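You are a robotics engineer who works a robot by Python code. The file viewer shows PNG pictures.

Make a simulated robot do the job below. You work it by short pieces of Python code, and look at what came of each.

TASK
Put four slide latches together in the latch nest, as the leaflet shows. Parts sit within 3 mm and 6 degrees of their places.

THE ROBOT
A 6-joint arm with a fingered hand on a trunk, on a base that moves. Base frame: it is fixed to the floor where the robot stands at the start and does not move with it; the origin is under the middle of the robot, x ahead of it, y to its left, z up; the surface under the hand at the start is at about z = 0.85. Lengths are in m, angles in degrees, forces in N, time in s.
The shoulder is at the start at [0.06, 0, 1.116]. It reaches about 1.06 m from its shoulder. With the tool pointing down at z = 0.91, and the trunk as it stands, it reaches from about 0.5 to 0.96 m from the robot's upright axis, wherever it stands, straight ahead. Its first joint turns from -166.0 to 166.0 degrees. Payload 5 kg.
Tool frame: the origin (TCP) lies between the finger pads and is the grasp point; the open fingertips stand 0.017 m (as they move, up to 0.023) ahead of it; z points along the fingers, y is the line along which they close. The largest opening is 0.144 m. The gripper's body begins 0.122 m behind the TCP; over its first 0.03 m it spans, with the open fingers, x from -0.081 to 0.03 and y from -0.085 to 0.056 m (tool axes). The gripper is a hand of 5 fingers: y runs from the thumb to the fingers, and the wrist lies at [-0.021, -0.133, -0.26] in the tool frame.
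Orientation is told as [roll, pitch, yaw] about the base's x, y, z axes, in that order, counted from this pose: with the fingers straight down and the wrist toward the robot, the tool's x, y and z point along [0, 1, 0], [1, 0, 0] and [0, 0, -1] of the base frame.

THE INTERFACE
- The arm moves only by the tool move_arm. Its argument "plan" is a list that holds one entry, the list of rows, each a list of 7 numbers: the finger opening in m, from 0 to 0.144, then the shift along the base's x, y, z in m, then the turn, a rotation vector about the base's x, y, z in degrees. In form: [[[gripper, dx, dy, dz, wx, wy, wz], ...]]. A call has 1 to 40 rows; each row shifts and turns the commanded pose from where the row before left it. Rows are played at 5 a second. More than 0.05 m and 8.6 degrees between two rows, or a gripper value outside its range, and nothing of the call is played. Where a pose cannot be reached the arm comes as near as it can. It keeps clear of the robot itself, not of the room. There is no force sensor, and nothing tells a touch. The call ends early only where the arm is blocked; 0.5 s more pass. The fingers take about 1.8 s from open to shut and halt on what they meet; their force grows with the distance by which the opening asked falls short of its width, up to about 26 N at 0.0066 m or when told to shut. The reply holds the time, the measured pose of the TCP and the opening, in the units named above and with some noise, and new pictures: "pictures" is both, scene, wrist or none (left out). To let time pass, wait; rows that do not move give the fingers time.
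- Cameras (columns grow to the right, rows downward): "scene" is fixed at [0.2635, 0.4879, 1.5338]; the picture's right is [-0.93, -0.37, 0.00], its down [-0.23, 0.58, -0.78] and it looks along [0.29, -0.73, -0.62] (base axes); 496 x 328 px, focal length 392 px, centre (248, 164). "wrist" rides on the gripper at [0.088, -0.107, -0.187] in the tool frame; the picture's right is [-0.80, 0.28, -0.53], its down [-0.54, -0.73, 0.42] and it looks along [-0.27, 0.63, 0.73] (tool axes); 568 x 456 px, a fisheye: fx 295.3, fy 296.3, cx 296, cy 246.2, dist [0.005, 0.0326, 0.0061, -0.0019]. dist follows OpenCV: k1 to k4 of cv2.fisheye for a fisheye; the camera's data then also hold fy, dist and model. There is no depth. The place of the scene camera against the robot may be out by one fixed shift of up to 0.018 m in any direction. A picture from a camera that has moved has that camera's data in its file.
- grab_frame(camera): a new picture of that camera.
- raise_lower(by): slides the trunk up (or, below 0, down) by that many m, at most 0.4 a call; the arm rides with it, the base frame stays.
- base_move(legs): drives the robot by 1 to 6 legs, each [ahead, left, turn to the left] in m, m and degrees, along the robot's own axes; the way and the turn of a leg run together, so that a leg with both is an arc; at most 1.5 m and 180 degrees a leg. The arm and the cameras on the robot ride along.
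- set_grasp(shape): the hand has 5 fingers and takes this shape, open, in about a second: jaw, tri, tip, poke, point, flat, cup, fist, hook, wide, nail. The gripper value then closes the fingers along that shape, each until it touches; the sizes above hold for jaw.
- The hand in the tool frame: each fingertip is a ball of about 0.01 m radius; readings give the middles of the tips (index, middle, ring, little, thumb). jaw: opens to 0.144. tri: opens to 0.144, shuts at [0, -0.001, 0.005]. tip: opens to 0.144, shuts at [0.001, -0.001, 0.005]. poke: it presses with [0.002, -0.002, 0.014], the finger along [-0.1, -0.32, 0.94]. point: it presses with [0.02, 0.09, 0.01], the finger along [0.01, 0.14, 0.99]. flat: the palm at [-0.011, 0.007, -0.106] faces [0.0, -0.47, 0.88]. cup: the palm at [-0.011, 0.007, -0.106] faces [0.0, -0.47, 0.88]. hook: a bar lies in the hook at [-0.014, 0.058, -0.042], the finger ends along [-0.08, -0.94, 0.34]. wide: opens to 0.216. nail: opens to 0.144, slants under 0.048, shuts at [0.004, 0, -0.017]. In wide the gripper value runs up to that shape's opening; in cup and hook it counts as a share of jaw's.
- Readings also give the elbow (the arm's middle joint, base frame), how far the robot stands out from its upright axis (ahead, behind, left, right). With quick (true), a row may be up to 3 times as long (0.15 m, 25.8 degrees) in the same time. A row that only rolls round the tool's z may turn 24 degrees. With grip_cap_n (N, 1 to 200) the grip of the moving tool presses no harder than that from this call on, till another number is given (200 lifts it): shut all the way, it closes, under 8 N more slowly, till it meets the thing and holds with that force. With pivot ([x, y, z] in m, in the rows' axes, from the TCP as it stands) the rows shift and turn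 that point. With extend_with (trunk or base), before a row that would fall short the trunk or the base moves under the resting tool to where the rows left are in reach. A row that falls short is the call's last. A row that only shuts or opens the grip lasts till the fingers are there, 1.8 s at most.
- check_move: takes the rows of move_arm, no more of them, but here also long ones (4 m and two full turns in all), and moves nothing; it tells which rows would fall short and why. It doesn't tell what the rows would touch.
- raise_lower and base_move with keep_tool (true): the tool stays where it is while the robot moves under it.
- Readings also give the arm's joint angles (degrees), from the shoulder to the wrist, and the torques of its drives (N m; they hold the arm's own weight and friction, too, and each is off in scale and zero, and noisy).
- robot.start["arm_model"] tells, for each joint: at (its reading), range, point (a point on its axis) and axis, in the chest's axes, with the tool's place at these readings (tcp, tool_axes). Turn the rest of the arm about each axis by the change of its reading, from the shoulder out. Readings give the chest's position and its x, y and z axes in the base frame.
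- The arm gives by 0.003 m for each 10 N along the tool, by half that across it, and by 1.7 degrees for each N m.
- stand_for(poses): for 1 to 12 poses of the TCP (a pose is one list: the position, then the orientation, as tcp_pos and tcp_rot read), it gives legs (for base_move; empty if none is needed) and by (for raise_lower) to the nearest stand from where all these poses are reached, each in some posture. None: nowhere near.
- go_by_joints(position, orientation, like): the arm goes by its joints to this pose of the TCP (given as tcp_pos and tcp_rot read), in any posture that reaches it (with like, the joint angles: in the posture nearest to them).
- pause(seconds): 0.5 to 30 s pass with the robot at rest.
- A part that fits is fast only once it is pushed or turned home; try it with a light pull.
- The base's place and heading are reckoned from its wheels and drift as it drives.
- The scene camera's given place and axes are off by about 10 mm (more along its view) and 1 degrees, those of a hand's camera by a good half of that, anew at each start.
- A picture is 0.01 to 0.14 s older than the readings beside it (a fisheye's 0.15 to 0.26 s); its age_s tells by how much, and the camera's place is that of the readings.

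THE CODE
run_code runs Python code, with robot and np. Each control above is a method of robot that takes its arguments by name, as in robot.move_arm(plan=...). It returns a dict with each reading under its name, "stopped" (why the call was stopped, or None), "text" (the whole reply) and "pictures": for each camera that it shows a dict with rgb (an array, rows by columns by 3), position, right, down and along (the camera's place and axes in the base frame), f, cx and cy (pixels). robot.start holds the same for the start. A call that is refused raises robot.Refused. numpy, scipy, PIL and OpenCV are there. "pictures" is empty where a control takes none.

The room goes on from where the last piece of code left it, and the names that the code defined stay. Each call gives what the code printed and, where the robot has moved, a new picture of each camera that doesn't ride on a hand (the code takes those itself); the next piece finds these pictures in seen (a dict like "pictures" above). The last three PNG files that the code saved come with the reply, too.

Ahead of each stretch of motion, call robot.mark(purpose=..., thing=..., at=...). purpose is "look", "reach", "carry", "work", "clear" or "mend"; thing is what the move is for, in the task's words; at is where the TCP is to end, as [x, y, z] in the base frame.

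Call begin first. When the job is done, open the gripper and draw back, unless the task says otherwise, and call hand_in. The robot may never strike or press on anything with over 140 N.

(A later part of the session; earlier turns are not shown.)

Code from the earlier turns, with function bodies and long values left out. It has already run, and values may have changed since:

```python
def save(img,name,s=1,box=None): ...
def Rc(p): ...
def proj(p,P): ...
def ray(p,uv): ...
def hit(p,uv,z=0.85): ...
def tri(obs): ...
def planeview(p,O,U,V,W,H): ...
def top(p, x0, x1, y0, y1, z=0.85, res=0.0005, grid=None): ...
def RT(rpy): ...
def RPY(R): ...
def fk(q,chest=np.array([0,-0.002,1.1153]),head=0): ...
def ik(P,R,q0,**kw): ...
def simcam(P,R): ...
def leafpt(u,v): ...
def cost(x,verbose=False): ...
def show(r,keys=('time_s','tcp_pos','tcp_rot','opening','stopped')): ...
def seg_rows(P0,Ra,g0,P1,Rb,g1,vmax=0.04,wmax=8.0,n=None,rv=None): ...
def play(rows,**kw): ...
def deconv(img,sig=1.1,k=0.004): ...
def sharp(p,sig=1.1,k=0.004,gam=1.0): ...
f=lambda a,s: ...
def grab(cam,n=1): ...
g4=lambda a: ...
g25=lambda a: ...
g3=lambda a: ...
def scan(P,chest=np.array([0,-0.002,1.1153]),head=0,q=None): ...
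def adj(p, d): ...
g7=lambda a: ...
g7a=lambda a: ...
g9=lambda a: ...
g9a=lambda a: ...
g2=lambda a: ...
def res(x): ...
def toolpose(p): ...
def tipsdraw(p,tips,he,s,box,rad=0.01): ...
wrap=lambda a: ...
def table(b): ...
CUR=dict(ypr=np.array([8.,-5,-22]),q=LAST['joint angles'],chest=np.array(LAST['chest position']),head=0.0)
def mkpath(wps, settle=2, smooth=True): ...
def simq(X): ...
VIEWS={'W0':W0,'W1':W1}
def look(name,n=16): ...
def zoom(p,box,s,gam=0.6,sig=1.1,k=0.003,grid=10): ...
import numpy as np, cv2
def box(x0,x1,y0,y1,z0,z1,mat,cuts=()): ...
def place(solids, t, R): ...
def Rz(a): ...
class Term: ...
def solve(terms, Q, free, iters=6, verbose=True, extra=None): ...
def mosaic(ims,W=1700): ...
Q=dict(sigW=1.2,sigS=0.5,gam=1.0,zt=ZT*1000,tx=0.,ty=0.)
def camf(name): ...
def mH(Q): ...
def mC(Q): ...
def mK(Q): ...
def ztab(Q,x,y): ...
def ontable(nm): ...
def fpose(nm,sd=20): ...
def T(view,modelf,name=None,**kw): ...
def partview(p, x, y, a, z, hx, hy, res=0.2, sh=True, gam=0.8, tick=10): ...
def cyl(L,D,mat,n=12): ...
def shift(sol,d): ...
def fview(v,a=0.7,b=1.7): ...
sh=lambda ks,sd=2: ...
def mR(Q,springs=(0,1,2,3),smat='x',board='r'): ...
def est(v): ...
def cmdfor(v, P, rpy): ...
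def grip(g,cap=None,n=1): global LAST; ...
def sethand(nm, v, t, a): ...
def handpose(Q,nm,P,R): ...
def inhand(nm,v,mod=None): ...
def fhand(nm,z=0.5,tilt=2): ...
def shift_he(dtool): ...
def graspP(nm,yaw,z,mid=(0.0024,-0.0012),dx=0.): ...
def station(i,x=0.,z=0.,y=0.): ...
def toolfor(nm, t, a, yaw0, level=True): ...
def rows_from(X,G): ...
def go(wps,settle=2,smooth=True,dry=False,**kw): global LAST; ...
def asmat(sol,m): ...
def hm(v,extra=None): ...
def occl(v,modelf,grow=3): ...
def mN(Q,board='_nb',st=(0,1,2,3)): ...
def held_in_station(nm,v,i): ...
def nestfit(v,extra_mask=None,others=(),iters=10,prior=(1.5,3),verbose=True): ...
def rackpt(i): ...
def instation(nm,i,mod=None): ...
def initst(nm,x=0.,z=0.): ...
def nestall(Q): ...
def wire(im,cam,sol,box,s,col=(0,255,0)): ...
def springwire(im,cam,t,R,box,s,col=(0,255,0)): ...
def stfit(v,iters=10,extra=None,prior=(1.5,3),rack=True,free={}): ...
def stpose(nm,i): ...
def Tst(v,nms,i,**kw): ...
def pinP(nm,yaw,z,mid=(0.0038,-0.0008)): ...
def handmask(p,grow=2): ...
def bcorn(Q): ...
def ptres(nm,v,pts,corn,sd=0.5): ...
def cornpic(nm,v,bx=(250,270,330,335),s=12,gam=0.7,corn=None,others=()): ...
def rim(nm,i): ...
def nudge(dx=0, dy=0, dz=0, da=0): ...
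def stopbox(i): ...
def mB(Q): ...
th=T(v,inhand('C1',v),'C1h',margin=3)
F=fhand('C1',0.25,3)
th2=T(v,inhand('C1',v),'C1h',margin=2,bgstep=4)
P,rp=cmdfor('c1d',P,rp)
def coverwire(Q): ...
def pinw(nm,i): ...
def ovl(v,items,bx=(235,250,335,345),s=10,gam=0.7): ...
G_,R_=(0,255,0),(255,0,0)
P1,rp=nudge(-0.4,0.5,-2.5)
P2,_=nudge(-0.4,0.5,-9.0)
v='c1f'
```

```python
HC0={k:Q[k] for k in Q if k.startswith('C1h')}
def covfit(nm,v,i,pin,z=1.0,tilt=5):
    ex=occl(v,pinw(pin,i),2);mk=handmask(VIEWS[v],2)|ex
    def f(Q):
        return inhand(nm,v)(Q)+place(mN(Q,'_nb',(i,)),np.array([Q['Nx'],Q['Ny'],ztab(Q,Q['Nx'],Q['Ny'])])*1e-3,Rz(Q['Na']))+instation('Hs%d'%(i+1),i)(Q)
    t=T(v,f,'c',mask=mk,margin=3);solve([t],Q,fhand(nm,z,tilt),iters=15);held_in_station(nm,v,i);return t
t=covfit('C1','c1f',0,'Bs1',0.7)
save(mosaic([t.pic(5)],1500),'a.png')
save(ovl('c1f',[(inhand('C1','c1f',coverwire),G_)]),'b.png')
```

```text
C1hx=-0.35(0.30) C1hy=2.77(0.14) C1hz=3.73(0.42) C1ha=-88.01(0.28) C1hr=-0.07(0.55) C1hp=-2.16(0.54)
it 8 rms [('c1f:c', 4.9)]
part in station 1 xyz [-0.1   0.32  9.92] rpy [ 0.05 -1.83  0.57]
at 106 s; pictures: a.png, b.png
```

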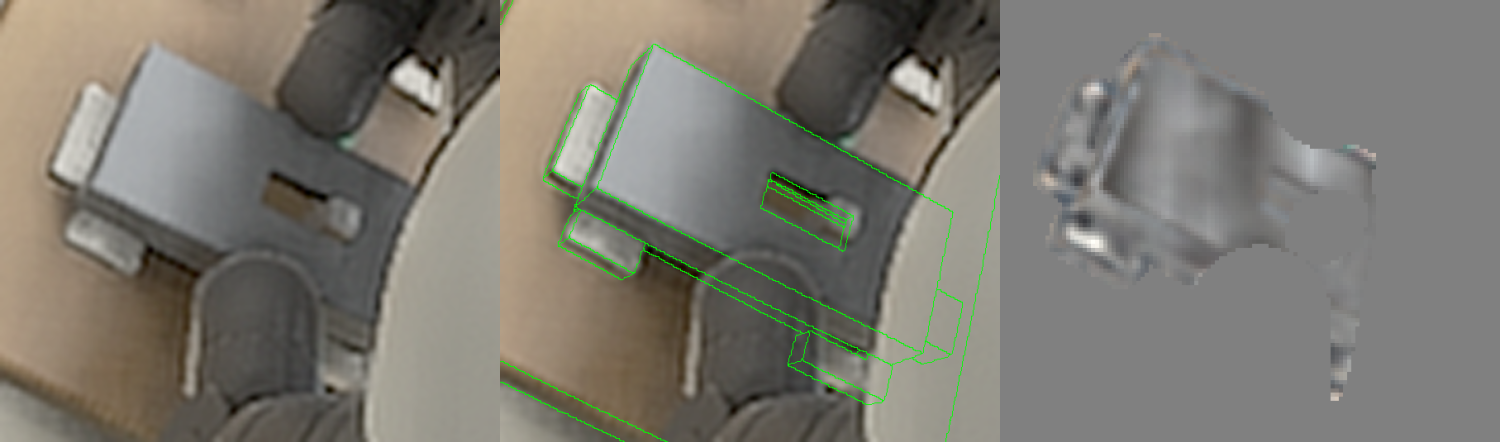

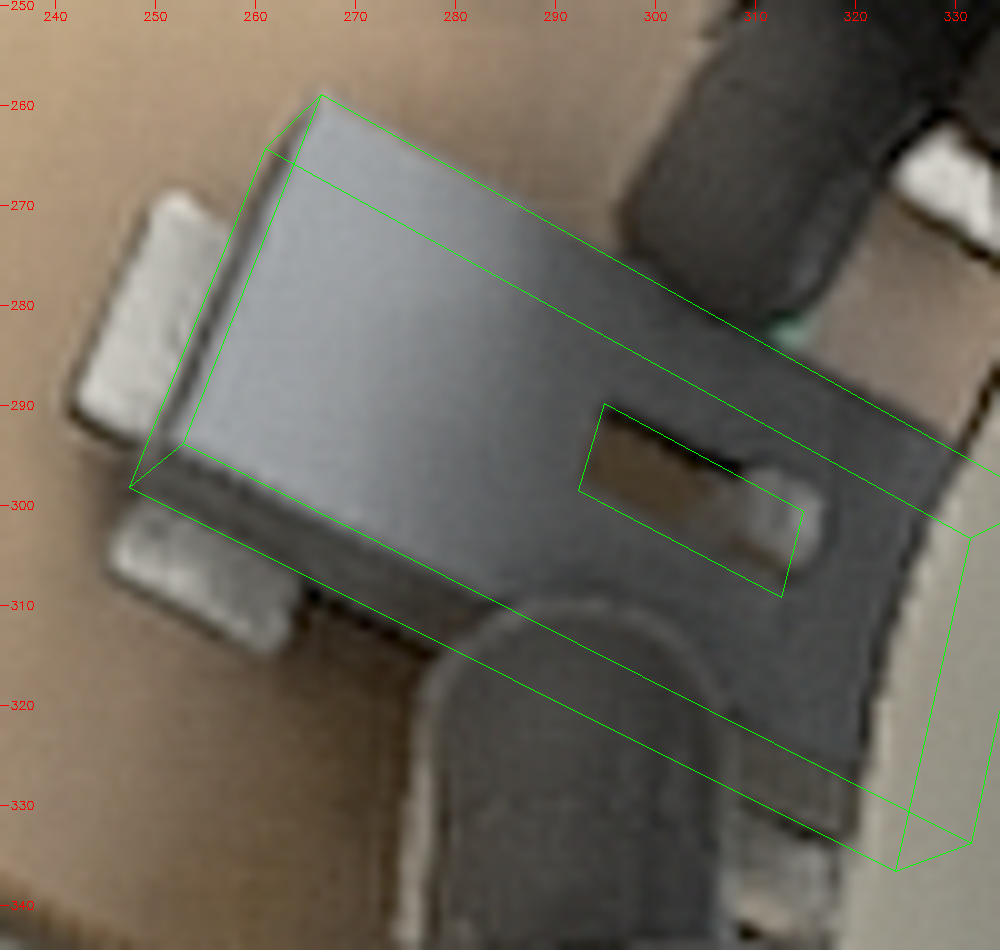

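```python
robot.mark(purpose='work',thing='cover',at=[0.553,-0.057,0.863])
P1,rp=nudge(0.6,0,-5.5)
go([(P1,rp,None,0.002)],settle=2,smooth=False)
v='c1g';p=look(v,30);camf(v)
ts=stfit(v,extra=occl(v,inhand('C1',v)))
t=covfit('C1',v,0,'Bs1',1.5)
save(ovl(v,[(inhand('C1',v,coverwire),G_)]),'b.png')
```

```text
t 106.8 cmd [ 0.5533 -0.0578  0.8576] tcp [0.5534, -0.0574, 0.8645] [0.7, 0.0, -105.8] open 0.029 tips [0.0033, 0.0226, -0.0183] [0.0028, -0.0263, -0.0194] tq [-1.3, -19.61, -0.32, -10.8, -0.25, 0.7, -0.65] None
c1g tool by camera [ 0.5534 -0.0574  0.865 ] [   0.62    0.13 -105.9 ]
c1g.0=-0.31(0.08) c1g.1=1.33(0.07) c1g.2=-0.46(0.06) c1g.3=-3.71(0.25) c1g.4=-2.68(0.27) c1g.5=1.33(0.20)
it 9 rms [('c1g:N', 4.7), ('c1g:R', 6.0)]
est [ 0.5531 -0.0569  0.8652] [ 5.200e-01 -1.000e-01 -1.058e+02]
C1hx=1.52(0.41) C1hy=2.18(0.18) C1hz=2.79(0.52) C1ha=-87.80(0.28) C1hr=2.15(0.70) C1hp=-2.23(0.59)
it 15 rms [('c1g:c', 5.0)]
part in station 1 xyz [0.61 2.39 7.01] rpy [ 2.28 -1.71  0.77]
at 107 s; pictures: scene, b.png
```

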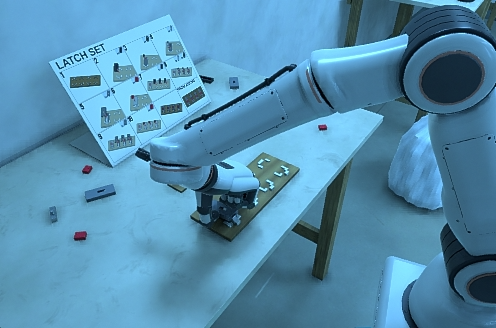

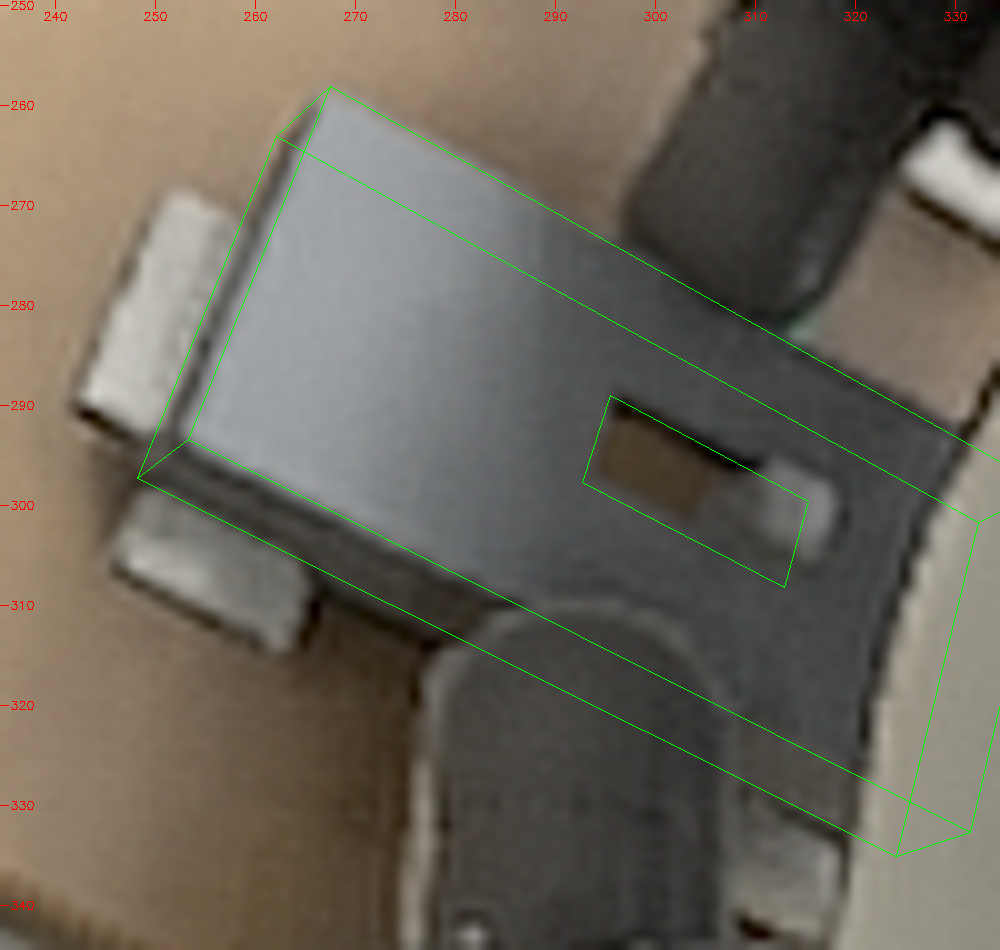

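```python
robot.mark(purpose='clear',thing='cover',at=[float(x) for x in nudge(-8,0,35)[0]])
P1,rp=nudge(0,0,7.5)
go([(P1,rp,None,0.004)],settle=0,smooth=False)
grip(0.042,None,1)
go([(nudge(0,0,14)[0],rp,None,0.007),(nudge(6,-14,38)[0],rp,None,0.014)],settle=3)
v='c1h';p=look(v,40);camf(v)
initst('Cs1',-0.3,9.5)
ts=stfit(v,extra=occl(v,instation('Cs1',0)))
VIEWS['Sc1']=grab('scene',40);VIEWS['Sc1']['raw']=VIEWS['Sc1']['avg'];VIEWS['Sc1']['avg']=cv2.GaussianBlur(VIEWS['Sc1']['raw'],(0,0),0.75)
def f6(nm,z=3,t=4,xy=1.5): return {nm+'x':(.3,None,xy),nm+'y':(.3,None,xy),nm+'z':(.3,None,z),nm+'a':(.7,None,2),nm+'r':(1.5,None,t),nm+'p':(.7,None,t)}
t=Tst(v,['Hs1','Bs1','Cs1'],0);solve([t],Q,f6('Cs1'),iters=15)
save(mosaic([t.pic(5)],1500),'a.png');x0,y0,x1,y1=t.roi;save(zoom(p,(x0,y0,x1,y1),9,0.7,1.0,0.001),'b.png')
save(zoom(VIEWS['Sc1'],(190,185,255,245),14,0.7,sig=0),'c.png')
```

```text
t 107.5 cmd [ 0.5533 -0.0578  0.8651] tcp [0.5526, -0.0584, 0.8654] [0.3, 0.1, -105.7] open 0.0275 tips [0.0034, 0.0221, -0.0168] [0.0028, -0.0265, -0.0188] tq [-0.69, -25.48, -0.67, -14.23, -1.4, 1.41, -0.53] None
t 109.0 tcp [0.5511, -0.0567, 0.8665] [0.2, 0.1, -105.8] open 0.0416 tips [0.0032, 0.031, -0.0159] [0.0027, -0.0334, -0.0176] tq [-1.08, -25.44, -0.02, -16.74, -1.68, 1.01, -0.54]
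t 111.2 cmd [ 0.5509 -0.0427  0.9031] tcp [0.5511, -0.0428, 0.9029] [0.2, 0.1, -105.8] open 0.0418 tips [0.0032, 0.031, -0.0159] [0.0032, -0.0324, -0.018] tq [-0.48, -25.04, 0.03, -16.55, -1.68, 0.74, -0.57] None
c1h tool by camera [ 0.5509 -0.041   0.9042] [   0.35    0.19 -105.8 ]
c1h.0=-0.09(0.09) c1h.1=-0.35(0.08) c1h.2=0.08(0.07) c1h.3=-2.55(0.26) c1h.4=-6.35(0.27) c1h.5=1.28(0.22)
it 10 rms [('c1h:N', 5.7), ('c1h:R', 5.3)]
est [ 0.5499 -0.042   0.9052] [ 8.0000e-02 -1.0000e-01 -1.0582e+02]
Cs1x=0.55(0.11) Cs1y=1.23(0.21) Cs1z=7.73(0.30) Cs1a=-0.29(0.22) Cs1r=2.74(0.49) Cs1p=0.85(0.40)
it 15 rms [('c1h:st', 4.5)]
at 111 s; pictures: scene, a.png, b.png, c.png
```

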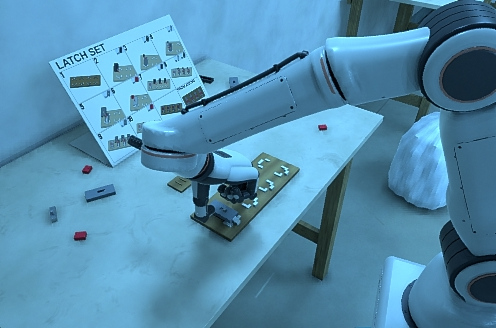

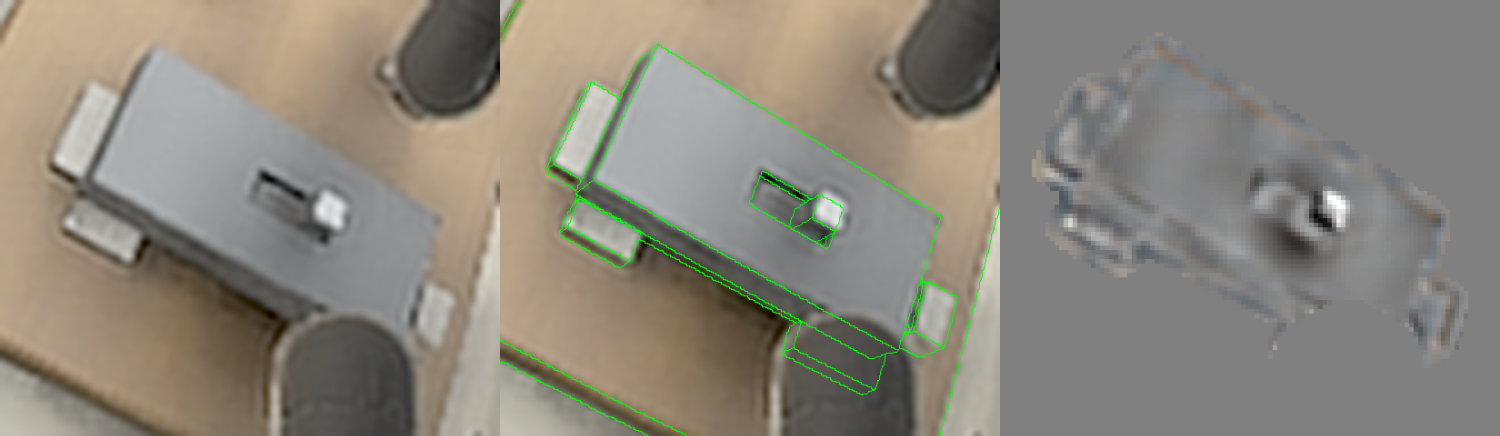

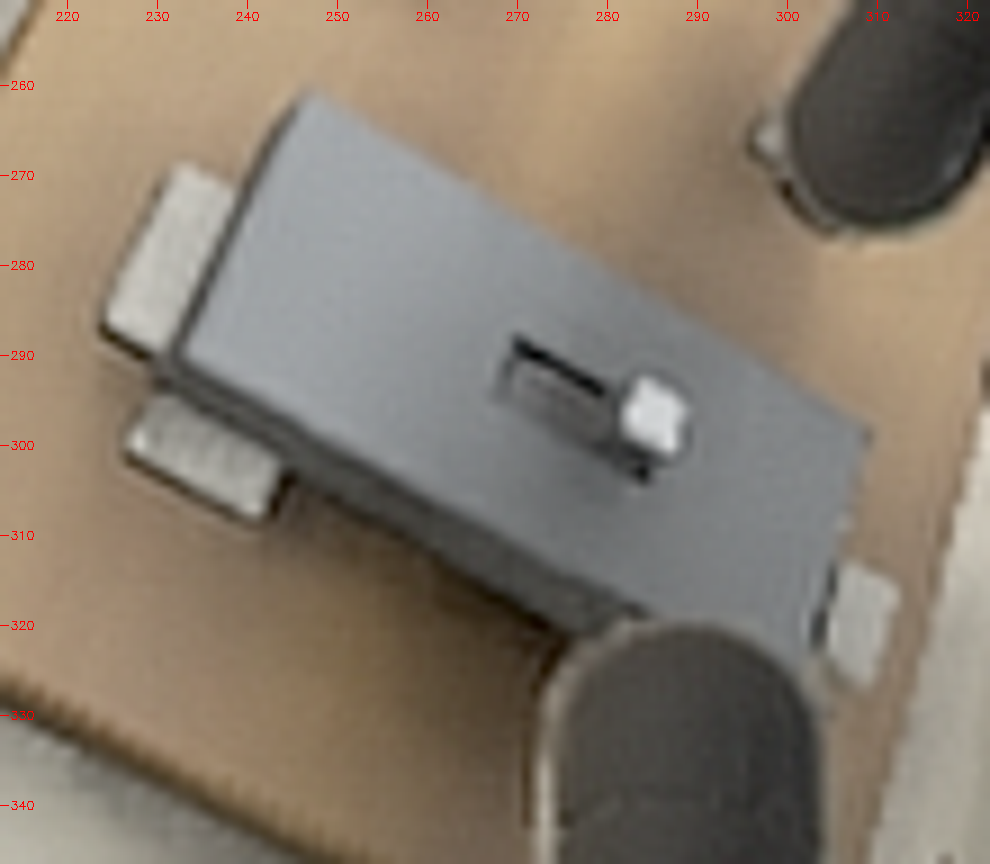

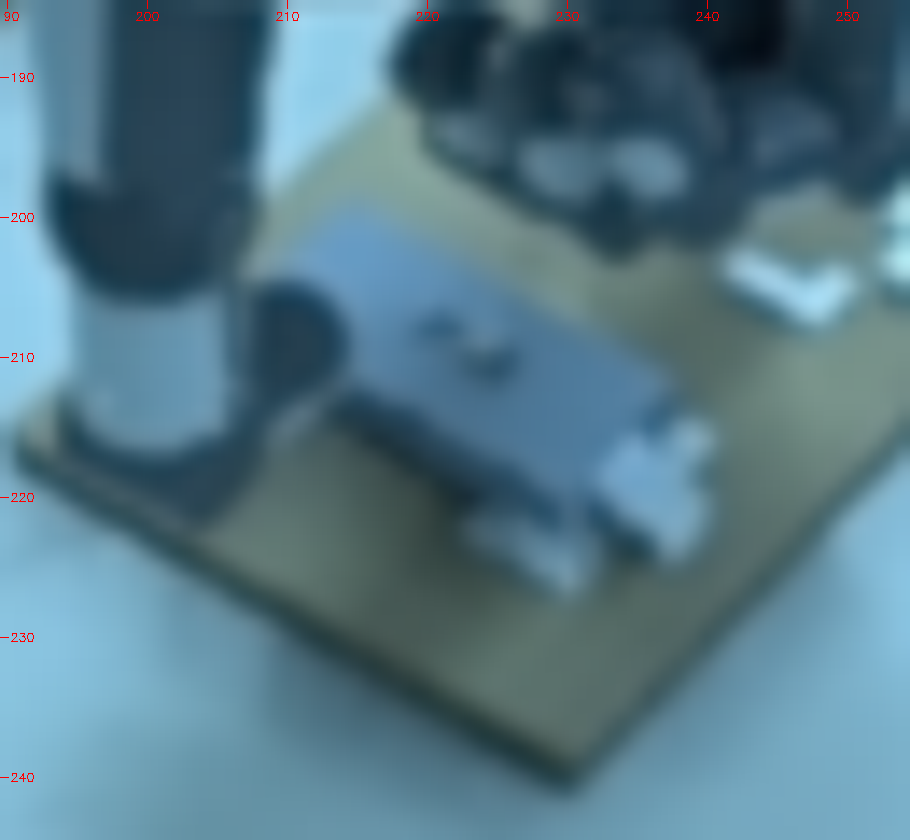

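```python
def covz(v,i=0,pic=False,extra=None):
    n='%d'%(i+1);t=Tst(v,['Hs'+n,'Bs'+n,'Cs'+n],i) if extra is None else Tst(v,['Hs'+n,'Bs'+n,'Cs'+n],i,extra=extra)
    F={'Cs'+n+'x':(.3,Q['Hs'+n+'x'],.5),'Cs'+n+'y':(.3,Q['Hs'+n+'y'],.1),'Cs'+n+'z':(.3,None,3),'Cs'+n+'a':(.7,0,.5),'Cs'+n+'r':(1.5,0,.3),'Cs'+n+'p':(.7,0,1)}
    solve([t],Q,F,iters=12);return t
covz('c1h')
def pressP(i,x,z,yaw=-104.4,mid=(0.004,-0.002)):
    return station(i,x,z)-RT([0,0,yaw])@np.array([mid[0],mid[1],0])-[0,0,0.0044]
P,rp=cmdfor('c1h',pressP(0,-7,19),[0,0,-104.4])
robot.mark(purpose='work',thing='cover',at=[float(x) for x in P])
go([(P+[0,0,0.014],rp,0.0,0.004),(P+[0,0,0.003],rp,None,0.004)],settle=3,grip_cap_n=26)
v='c1i';p=look(v,20);camf(v);ts=stfit(v,extra=occl(v,instation('Cs1',0)));t=covz(v)
save(zoom(p,(235,250,335,345),9,0.7,1.0,0.001),'b.png')
```

```text
Cs1x=0.43(0.10) Cs1y=0.33(0.09) Cs1z=8.31(0.19) Cs1a=-0.17(0.21) Cs1r=0.37(0.24) Cs1p=0.61(0.37)
it 6 rms [('c1h:st', 4.6)]
t 114.7 cmd [ 0.5594 -0.0602  0.8765] tcp [0.5585, -0.0598, 0.8773] [0.4, 0.2, -104.3] open 0.0 tips [0.0053, 0.0065, -0.0159] [0.0025, -0.0107, -0.0175] tq [-0.9, -25.66, -0.28, -16.36, -1.63, 0.71, -0.45] None
c1i tool by camera [ 0.5574 -0.0592  0.877 ] [   0.45    0.25 -104.31]
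c1i.0=-0.23(0.08) c1i.1=-0.20(0.08) c1i.2=-0.91(0.07) c1i.3=-1.70(0.27) c1i.4=-3.09(0.26) c1i.5=0.98(0.21)
it 8 rms [('c1i:N', 4.4), ('c1i:R', 5.9)]
est [ 0.5575 -0.0593  0.8781] [ 3.100e-01  9.000e-02 -1.043e+02]
Cs1x=0.41(0.12) Cs1y=0.26(0.10) Cs1z=8.68(0.35) Cs1a=0.05(0.24) Cs1r=0.21(0.28) Cs1p=0.67(0.49)
it 11 rms [('c1i:st', 4.0)]
at 115 s; pictures: scene, b.png
```

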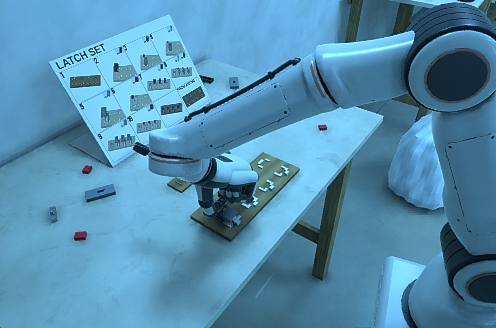

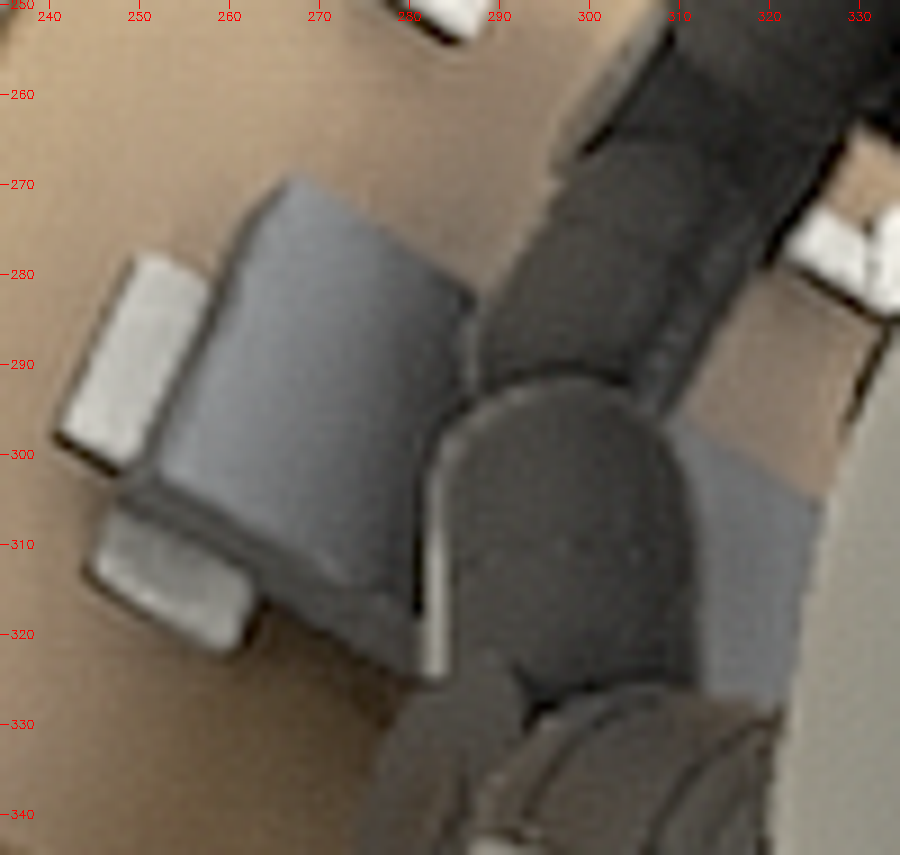

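```python
go([(nudge(0,0,-14)[0],CUR['ypr'],None,0.003)],settle=2,smooth=False)
v='c1j';p=look(v,20);camf(v);ts=stfit(v,extra=occl(v,instation('Cs1',0)));t=covz(v)
save(zoom(p,(235,250,335,345),9,0.7,1.0,0.001),'b.png')
```

```text
t 116.2 cmd [ 0.5594 -0.0602  0.8625] tcp [0.5576, -0.0599, 0.8726] [0.8, 0.2, -104.4] open 0.0 tips [0.006, 0.0058, -0.0173] [0.0036, -0.0097, -0.0186] tq [-1.51, -14.71, -0.61, -9.66, 0.46, -0.4, -0.72] None
c1j tool by camera [ 0.5587 -0.0587  0.8735] [   0.8     0.31 -104.37]
c1j.0=-0.19(0.08) c1j.1=-0.51(0.08) c1j.2=0.41(0.06) c1j.3=-1.47(0.27) c1j.4=-5.16(0.28) c1j.5=-0.37(0.21)
it 10 rms [('c1j:N', 4.6), ('c1j:R', 6.2)]
est [ 0.558  -0.0597  0.874 ] [ 6.2000e-01  8.0000e-02 -1.0447e+02]
Cs1x=0.10(0.19) Cs1y=0.32(0.10) Cs1z=7.68(0.61) Cs1a=0.13(0.40) Cs1r=0.00(0.29) Cs1p=-1.00(0.84)
it 12 rms [('c1j:st', 14.0)]
at 116 s; pictures: scene, b.png
```

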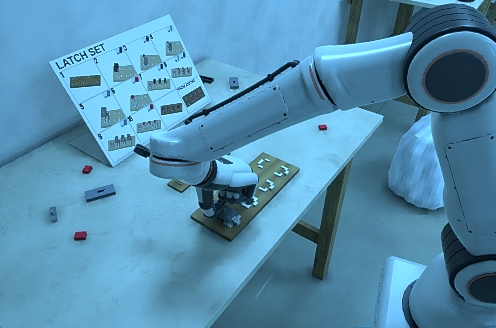

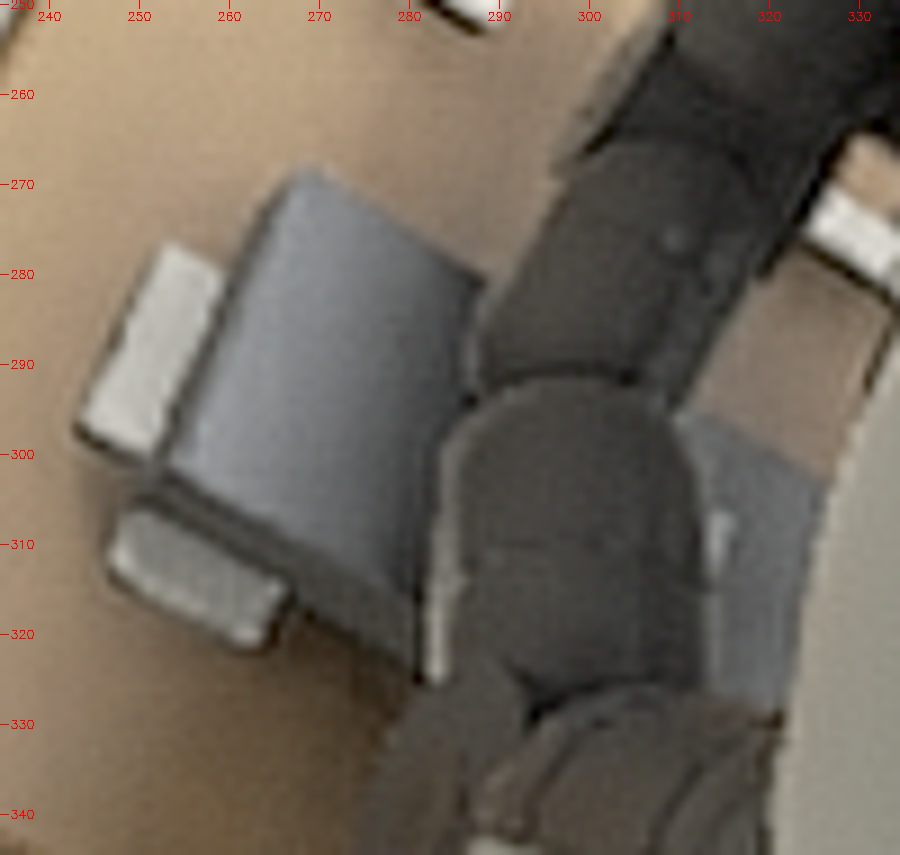

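```python
go([(nudge(0,0,-6)[0],CUR['ypr'],None,0.002)],settle=2,smooth=False)
v='c1k';p=look(v,20);camf(v);ts=stfit(v,extra=occl(v,instation('Cs1',0)));t=covz(v,extra=occl(v,pinw('Bs1',0),2))
save(zoom(p,(235,250,335,345),9,0.7,1.0,0.001),'b.png')
```

```text
t 117.3 cmd [ 0.5594 -0.0602  0.8565] tcp [0.559, -0.061, 0.8704] [1.1, 0.2, -104.4] open 0.0 tips [0.0064, 0.0046, -0.0195] [0.0043, -0.009, -0.0201] tq [-2.26, -11.19, -0.73, -7.1, 1.79, -0.49, -1.1] None
c1k tool by camera [ 0.5589 -0.0584  0.8712] [   1.19    0.29 -104.5 ]
c1k.0=0.41(0.08) c1k.1=-0.81(0.07) c1k.2=-0.60(0.06) c1k.3=-2.03(0.26) c1k.4=-5.00(0.29) c1k.5=-0.38(0.21)
it 10 rms [('c1k:N', 4.6), ('c1k:R', 6.2)]
est [ 0.5582 -0.0593  0.8729] [ 1.0300e+00  3.0000e-02 -1.0458e+02]
Cs1x=-0.36(0.18) Cs1y=0.32(0.10) Cs1z=7.24(0.57) Cs1a=0.31(0.37) Cs1r=-0.03(0.29) Cs1p=-1.11(0.84)
it 5 rms [('c1k:st', 13.5)]
at 117 s; pictures: scene, b.png
```

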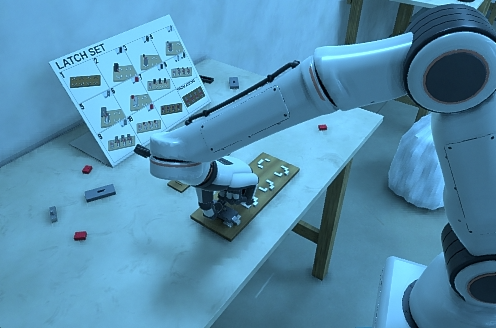

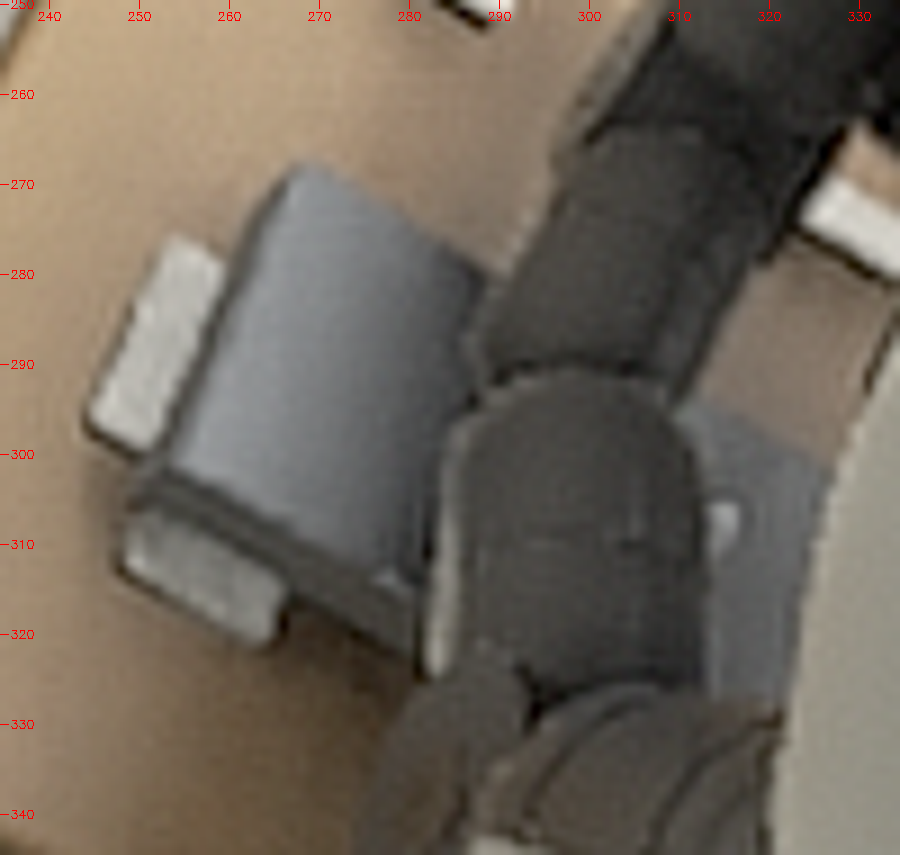

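```python
robot.mark(purpose='clear',thing='cover',at=[float(x) for x in nudge(7,-14,46)[0]])
go([(nudge(0,0,24)[0],CUR['ypr'],None,0.008),(nudge(7,-16,46)[0],CUR['ypr'],0.042,0.012)],settle=4)
v='c1l';p=look(v,40);camf(v);ts=stfit(v,extra=occl(v,instation('Cs1',0)));t=covz(v)
save(mosaic([t.pic(5)],1500),'a.png');x0,y0,x1,y1=t.roi;save(zoom(p,(x0,y0,x1,y1),9,0.7,1.0,0.001),'b.png')
VIEWS['Sc2']=grab('scene',40);VIEWS['Sc2']['raw']=VIEWS['Sc2']['avg'];VIEWS['Sc2']['avg']=cv2.GaussianBlur(VIEWS['Sc2']['raw'],(0,0),0.75)
save(np.hstack([zoom(dict(avg=VIEWS[k]['raw']),(205,192,250,235),16,0.7,sig=0) for k in('Sc1','Sc2')]),'c.png')
```

```text
t 119.8 cmd [ 0.5566 -0.043   0.9025] tcp [0.5562, -0.0414, 0.9038] [0.1, 0.3, -104.2] open 0.0416 tips [0.0017, 0.0309, -0.0157] [0.0021, -0.0329, -0.0177] tq [-1.54, -25.2, -0.54, -17.56, -1.82, 0.7, -0.5] None
c1l tool by camera [ 0.5571 -0.0418  0.9037] [ 1.000e-01  2.900e-01 -1.043e+02]
c1l.0=0.81(0.09) c1l.1=0.98(0.08) c1l.2=0.18(0.07) c1l.3=-1.22(0.26) c1l.4=-4.00(0.27) c1l.5=0.31(0.22)
it 10 rms [('c1l:N', 5.4), ('c1l:R', 5.2)]
est [ 0.5552 -0.0415  0.9042] [-6.0000e-02  1.2000e-01 -1.0435e+02]
Cs1x=-0.36(0.10) Cs1y=0.26(0.09) Cs1z=8.02(0.20) Cs1a=0.49(0.19) Cs1r=0.42(0.24) Cs1p=0.09(0.34)
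it 10 rms [('c1l:st', 4.1)]
at 120 s; pictures: scene, a.png, b.png, c.png
```

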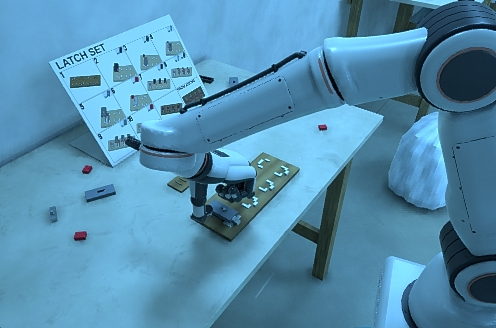

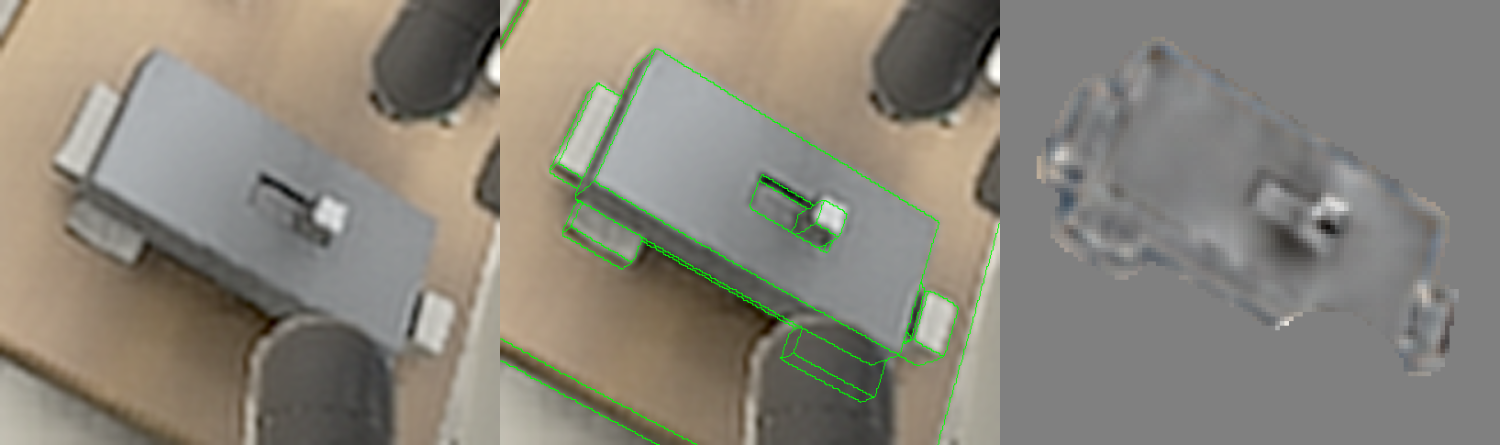

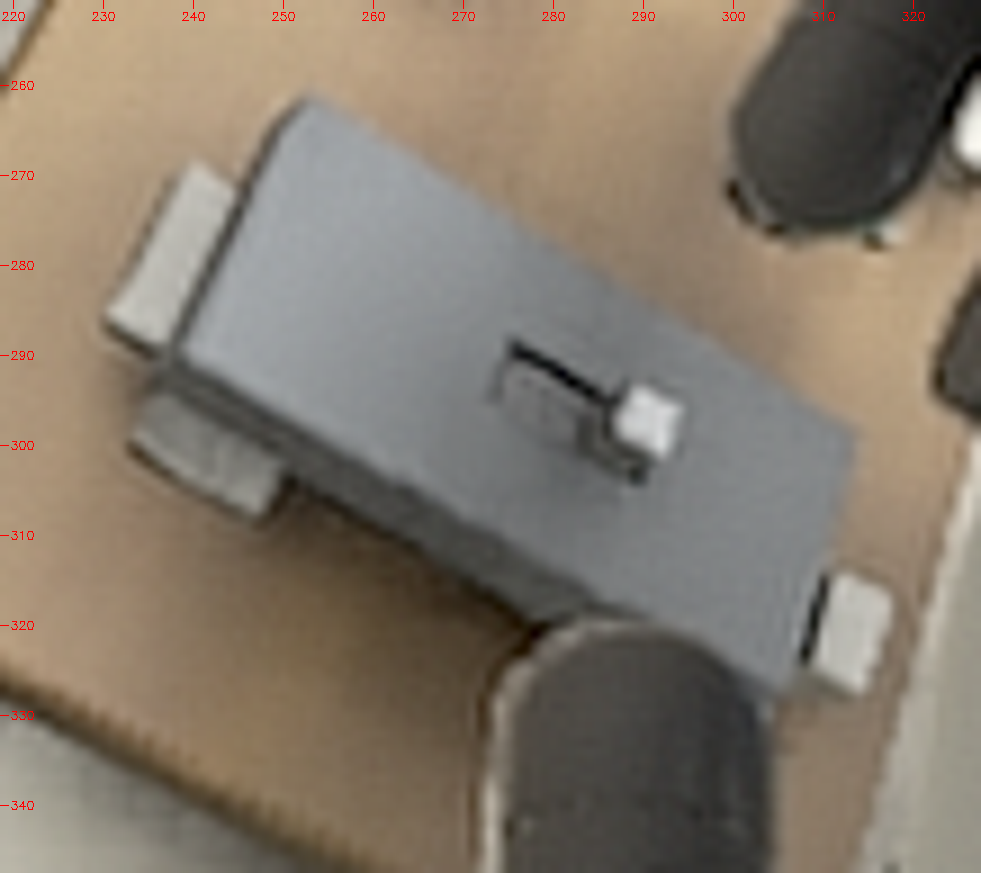

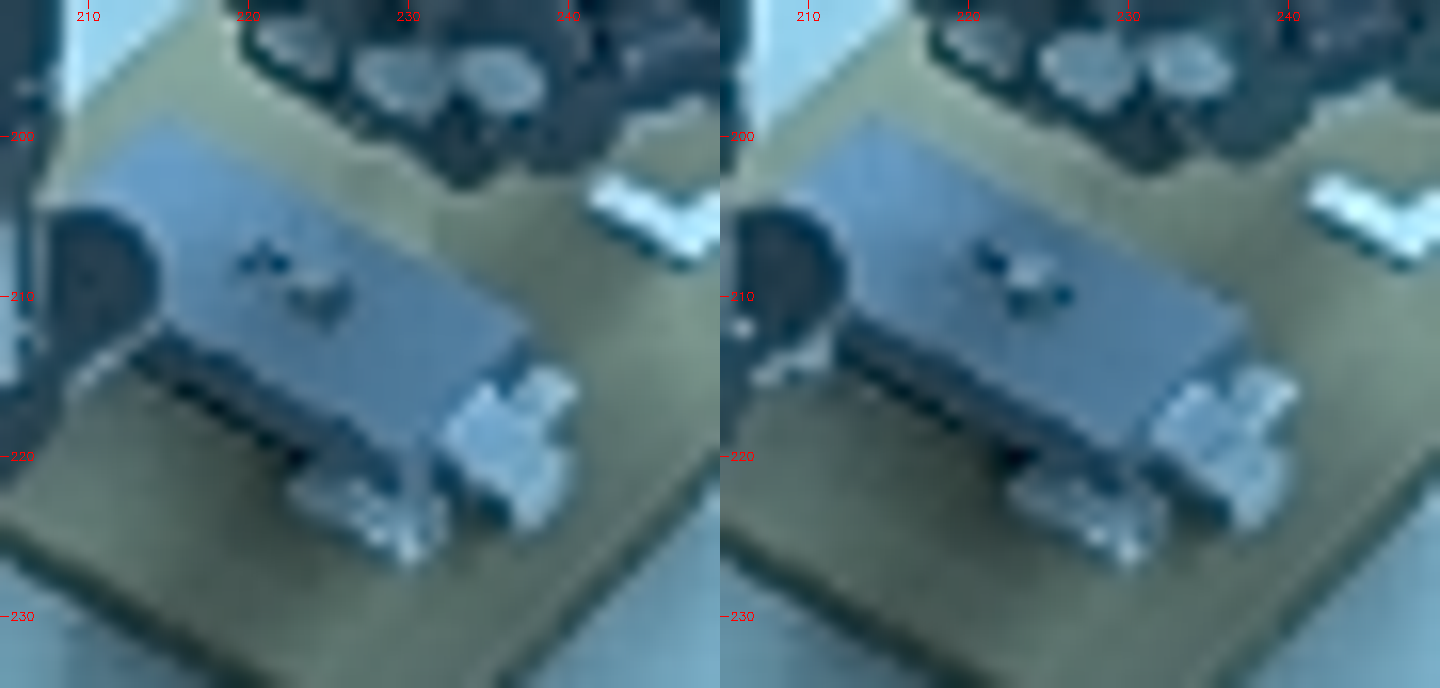

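```python
P,rp=cmdfor('c1l',pressP(0,-0.4,9.0,mid=(0.003,-0.0013))+Rz(Q['Na'])@[0,0.0003,0],[0,0,-104.2])
robot.mark(purpose='work',thing='cover',at=[float(x) for x in P])
go([(P+[0,0,0.014],rp,None,0.014),(P,rp,None,0.005)],settle=1)
grip(0.0,10,1)
v='c1m';p=look(v,20);camf(v);a=zoom(p,(240,250,335,340),7,0.7,1.0,0.001)
go([(nudge(0,0,4)[0],CUR['ypr'],None,0.002)],settle=3,smooth=False)
v='c1n';p=look(v,20);camf(v);b=zoom(p,(240,250,335,340),7,0.7,1.0,0.001)
save(np.hstack([a,b]),'b.png')
```

```text
t 121.9 cmd [ 0.5543 -0.0592  0.8639] tcp [0.5516, -0.0586, 0.8636] [0.0, 0.3, -104.5] open 0.0416 tips [0.0017, 0.0309, -0.0157] [0.0021, -0.0329, -0.0177] tq [-2.1, -25.39, -0.22, -15.77, -1.71, 0.83, -0.52] None
t 123.4 tcp [0.5515, -0.0585, 0.8639] [0.0, 0.4, -104.3] open 0.026 tips [0.0033, 0.0214, -0.0165] [0.0029, -0.0272, -0.018] tq [-1.22, -26.58, -0.54, -15.52, -1.83, 0.9, -0.4]
c1m tool by camera [ 0.5525 -0.0583  0.8643] [   0.14    0.36 -104.35]
t 124.6 cmd [ 0.5543 -0.0592  0.8679] tcp [0.5527, -0.0589, 0.8674] [0.0, 0.4, -104.3] open 0.0251 tips [0.0034, 0.0212, -0.0163] [0.0032, -0.0266, -0.0169] tq [-0.72, -26.11, 0.24, -17.13, -1.86, 0.83, -0.51] None
c1n tool by camera [ 0.5538 -0.0576  0.8675] [ 2.0000e-02  4.0000e-01 -1.0439e+02]
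at 125 s; pictures: scene, b.png
```

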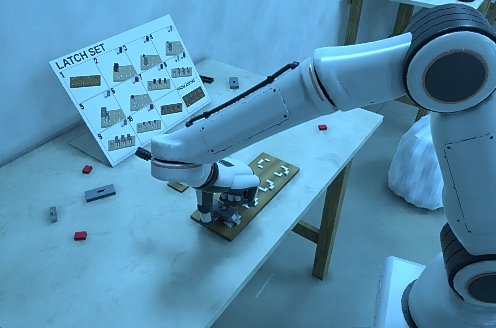

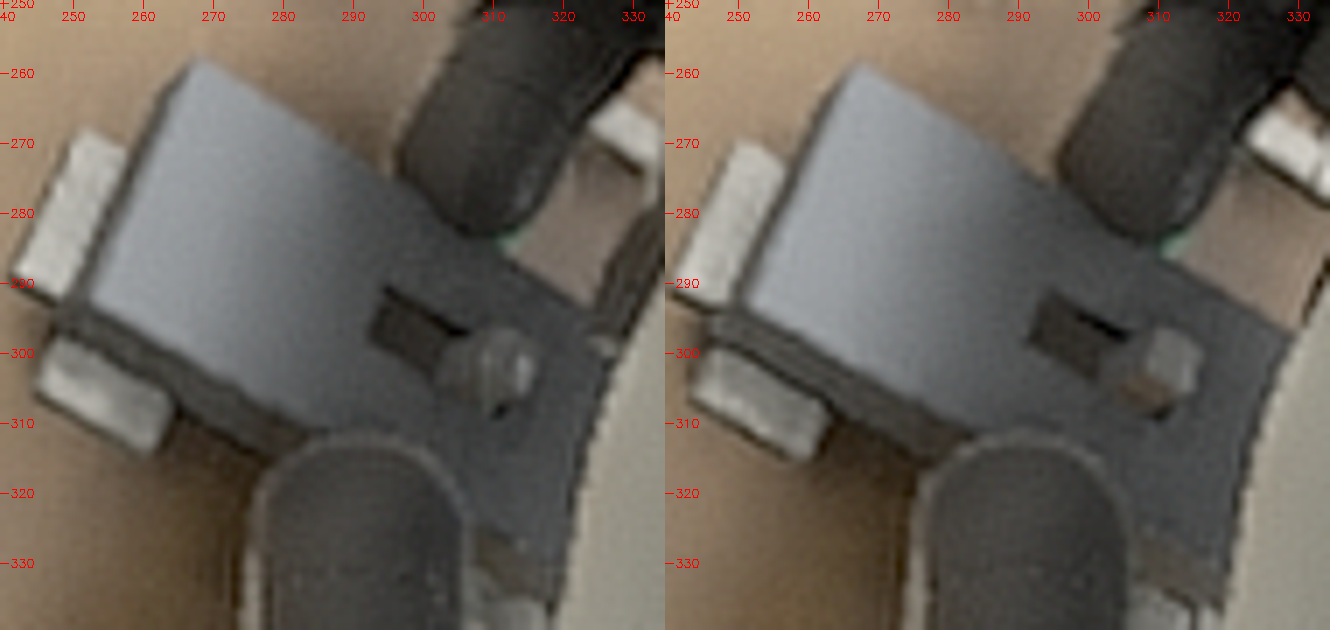

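```python
for v in('c1m','c1n'):
    ts=stfit(v,extra=occl(v,instation('Cs1',0)));q0=dict(Q);t=covz(v,extra=occl(v,pinw('Bs1',0),3))
a=ovl('c1m',[(pinw('Bs1',0),R_)],(288,283,323,315),20,0.8);b=ovl('c1n',[(pinw('Bs1',0),R_)],(288,283,323,315),20,0.8)
save(np.hstack([a,b]),'b.png')
VIEWS['Sc3']=grab('scene',40)
save(np.hstack([zoom(dict(avg=k),(215,200,250,235),18,0.7,sig=0) for k in(VIEWS['Sc2']['raw'],VIEWS['Sc3']['avg'])]),'c.png')
```

```text
c1m.0=-0.29(0.08) c1m.1=0.64(0.07) c1m.2=-0.61(0.06) c1m.3=-2.05(0.25) c1m.4=-4.21(0.28) c1m.5=0.52(0.21)
it 7 rms [('c1m:N', 4.5), ('c1m:R', 6.1)]
est [ 0.552 -0.058  0.865] [-2.0000e-02  1.4000e-01 -1.0437e+02]
Cs1x=-0.74(0.11) Cs1y=0.29(0.09) Cs1z=9.07(0.24) Cs1a=0.58(0.18) Cs1r=0.10(0.24) Cs1p=0.81(0.39)
it 7 rms [('c1m:st', 4.1)]
c1n.0=0.62(0.08) c1n.1=0.72(0.07) c1n.2=-0.53(0.06) c1n.3=-3.87(0.24) c1n.4=-4.06(0.26) c1n.5=-0.21(0.21)
it 10 rms [('c1n:N', 4.7), ('c1n:R', 6.2)]
est [ 0.5527 -0.0577  0.8687] [-8.0000e-02  9.0000e-02 -1.0438e+02]
Cs1x=-0.80(0.12) Cs1y=0.35(0.09) Cs1z=10.22(0.30) Cs1a=0.11(0.20) Cs1r=0.20(0.25) Cs1p=0.26(0.45)
it 4 rms [('c1n:st', 4.3)]
at 125 s; pictures: b.png, c.png
```

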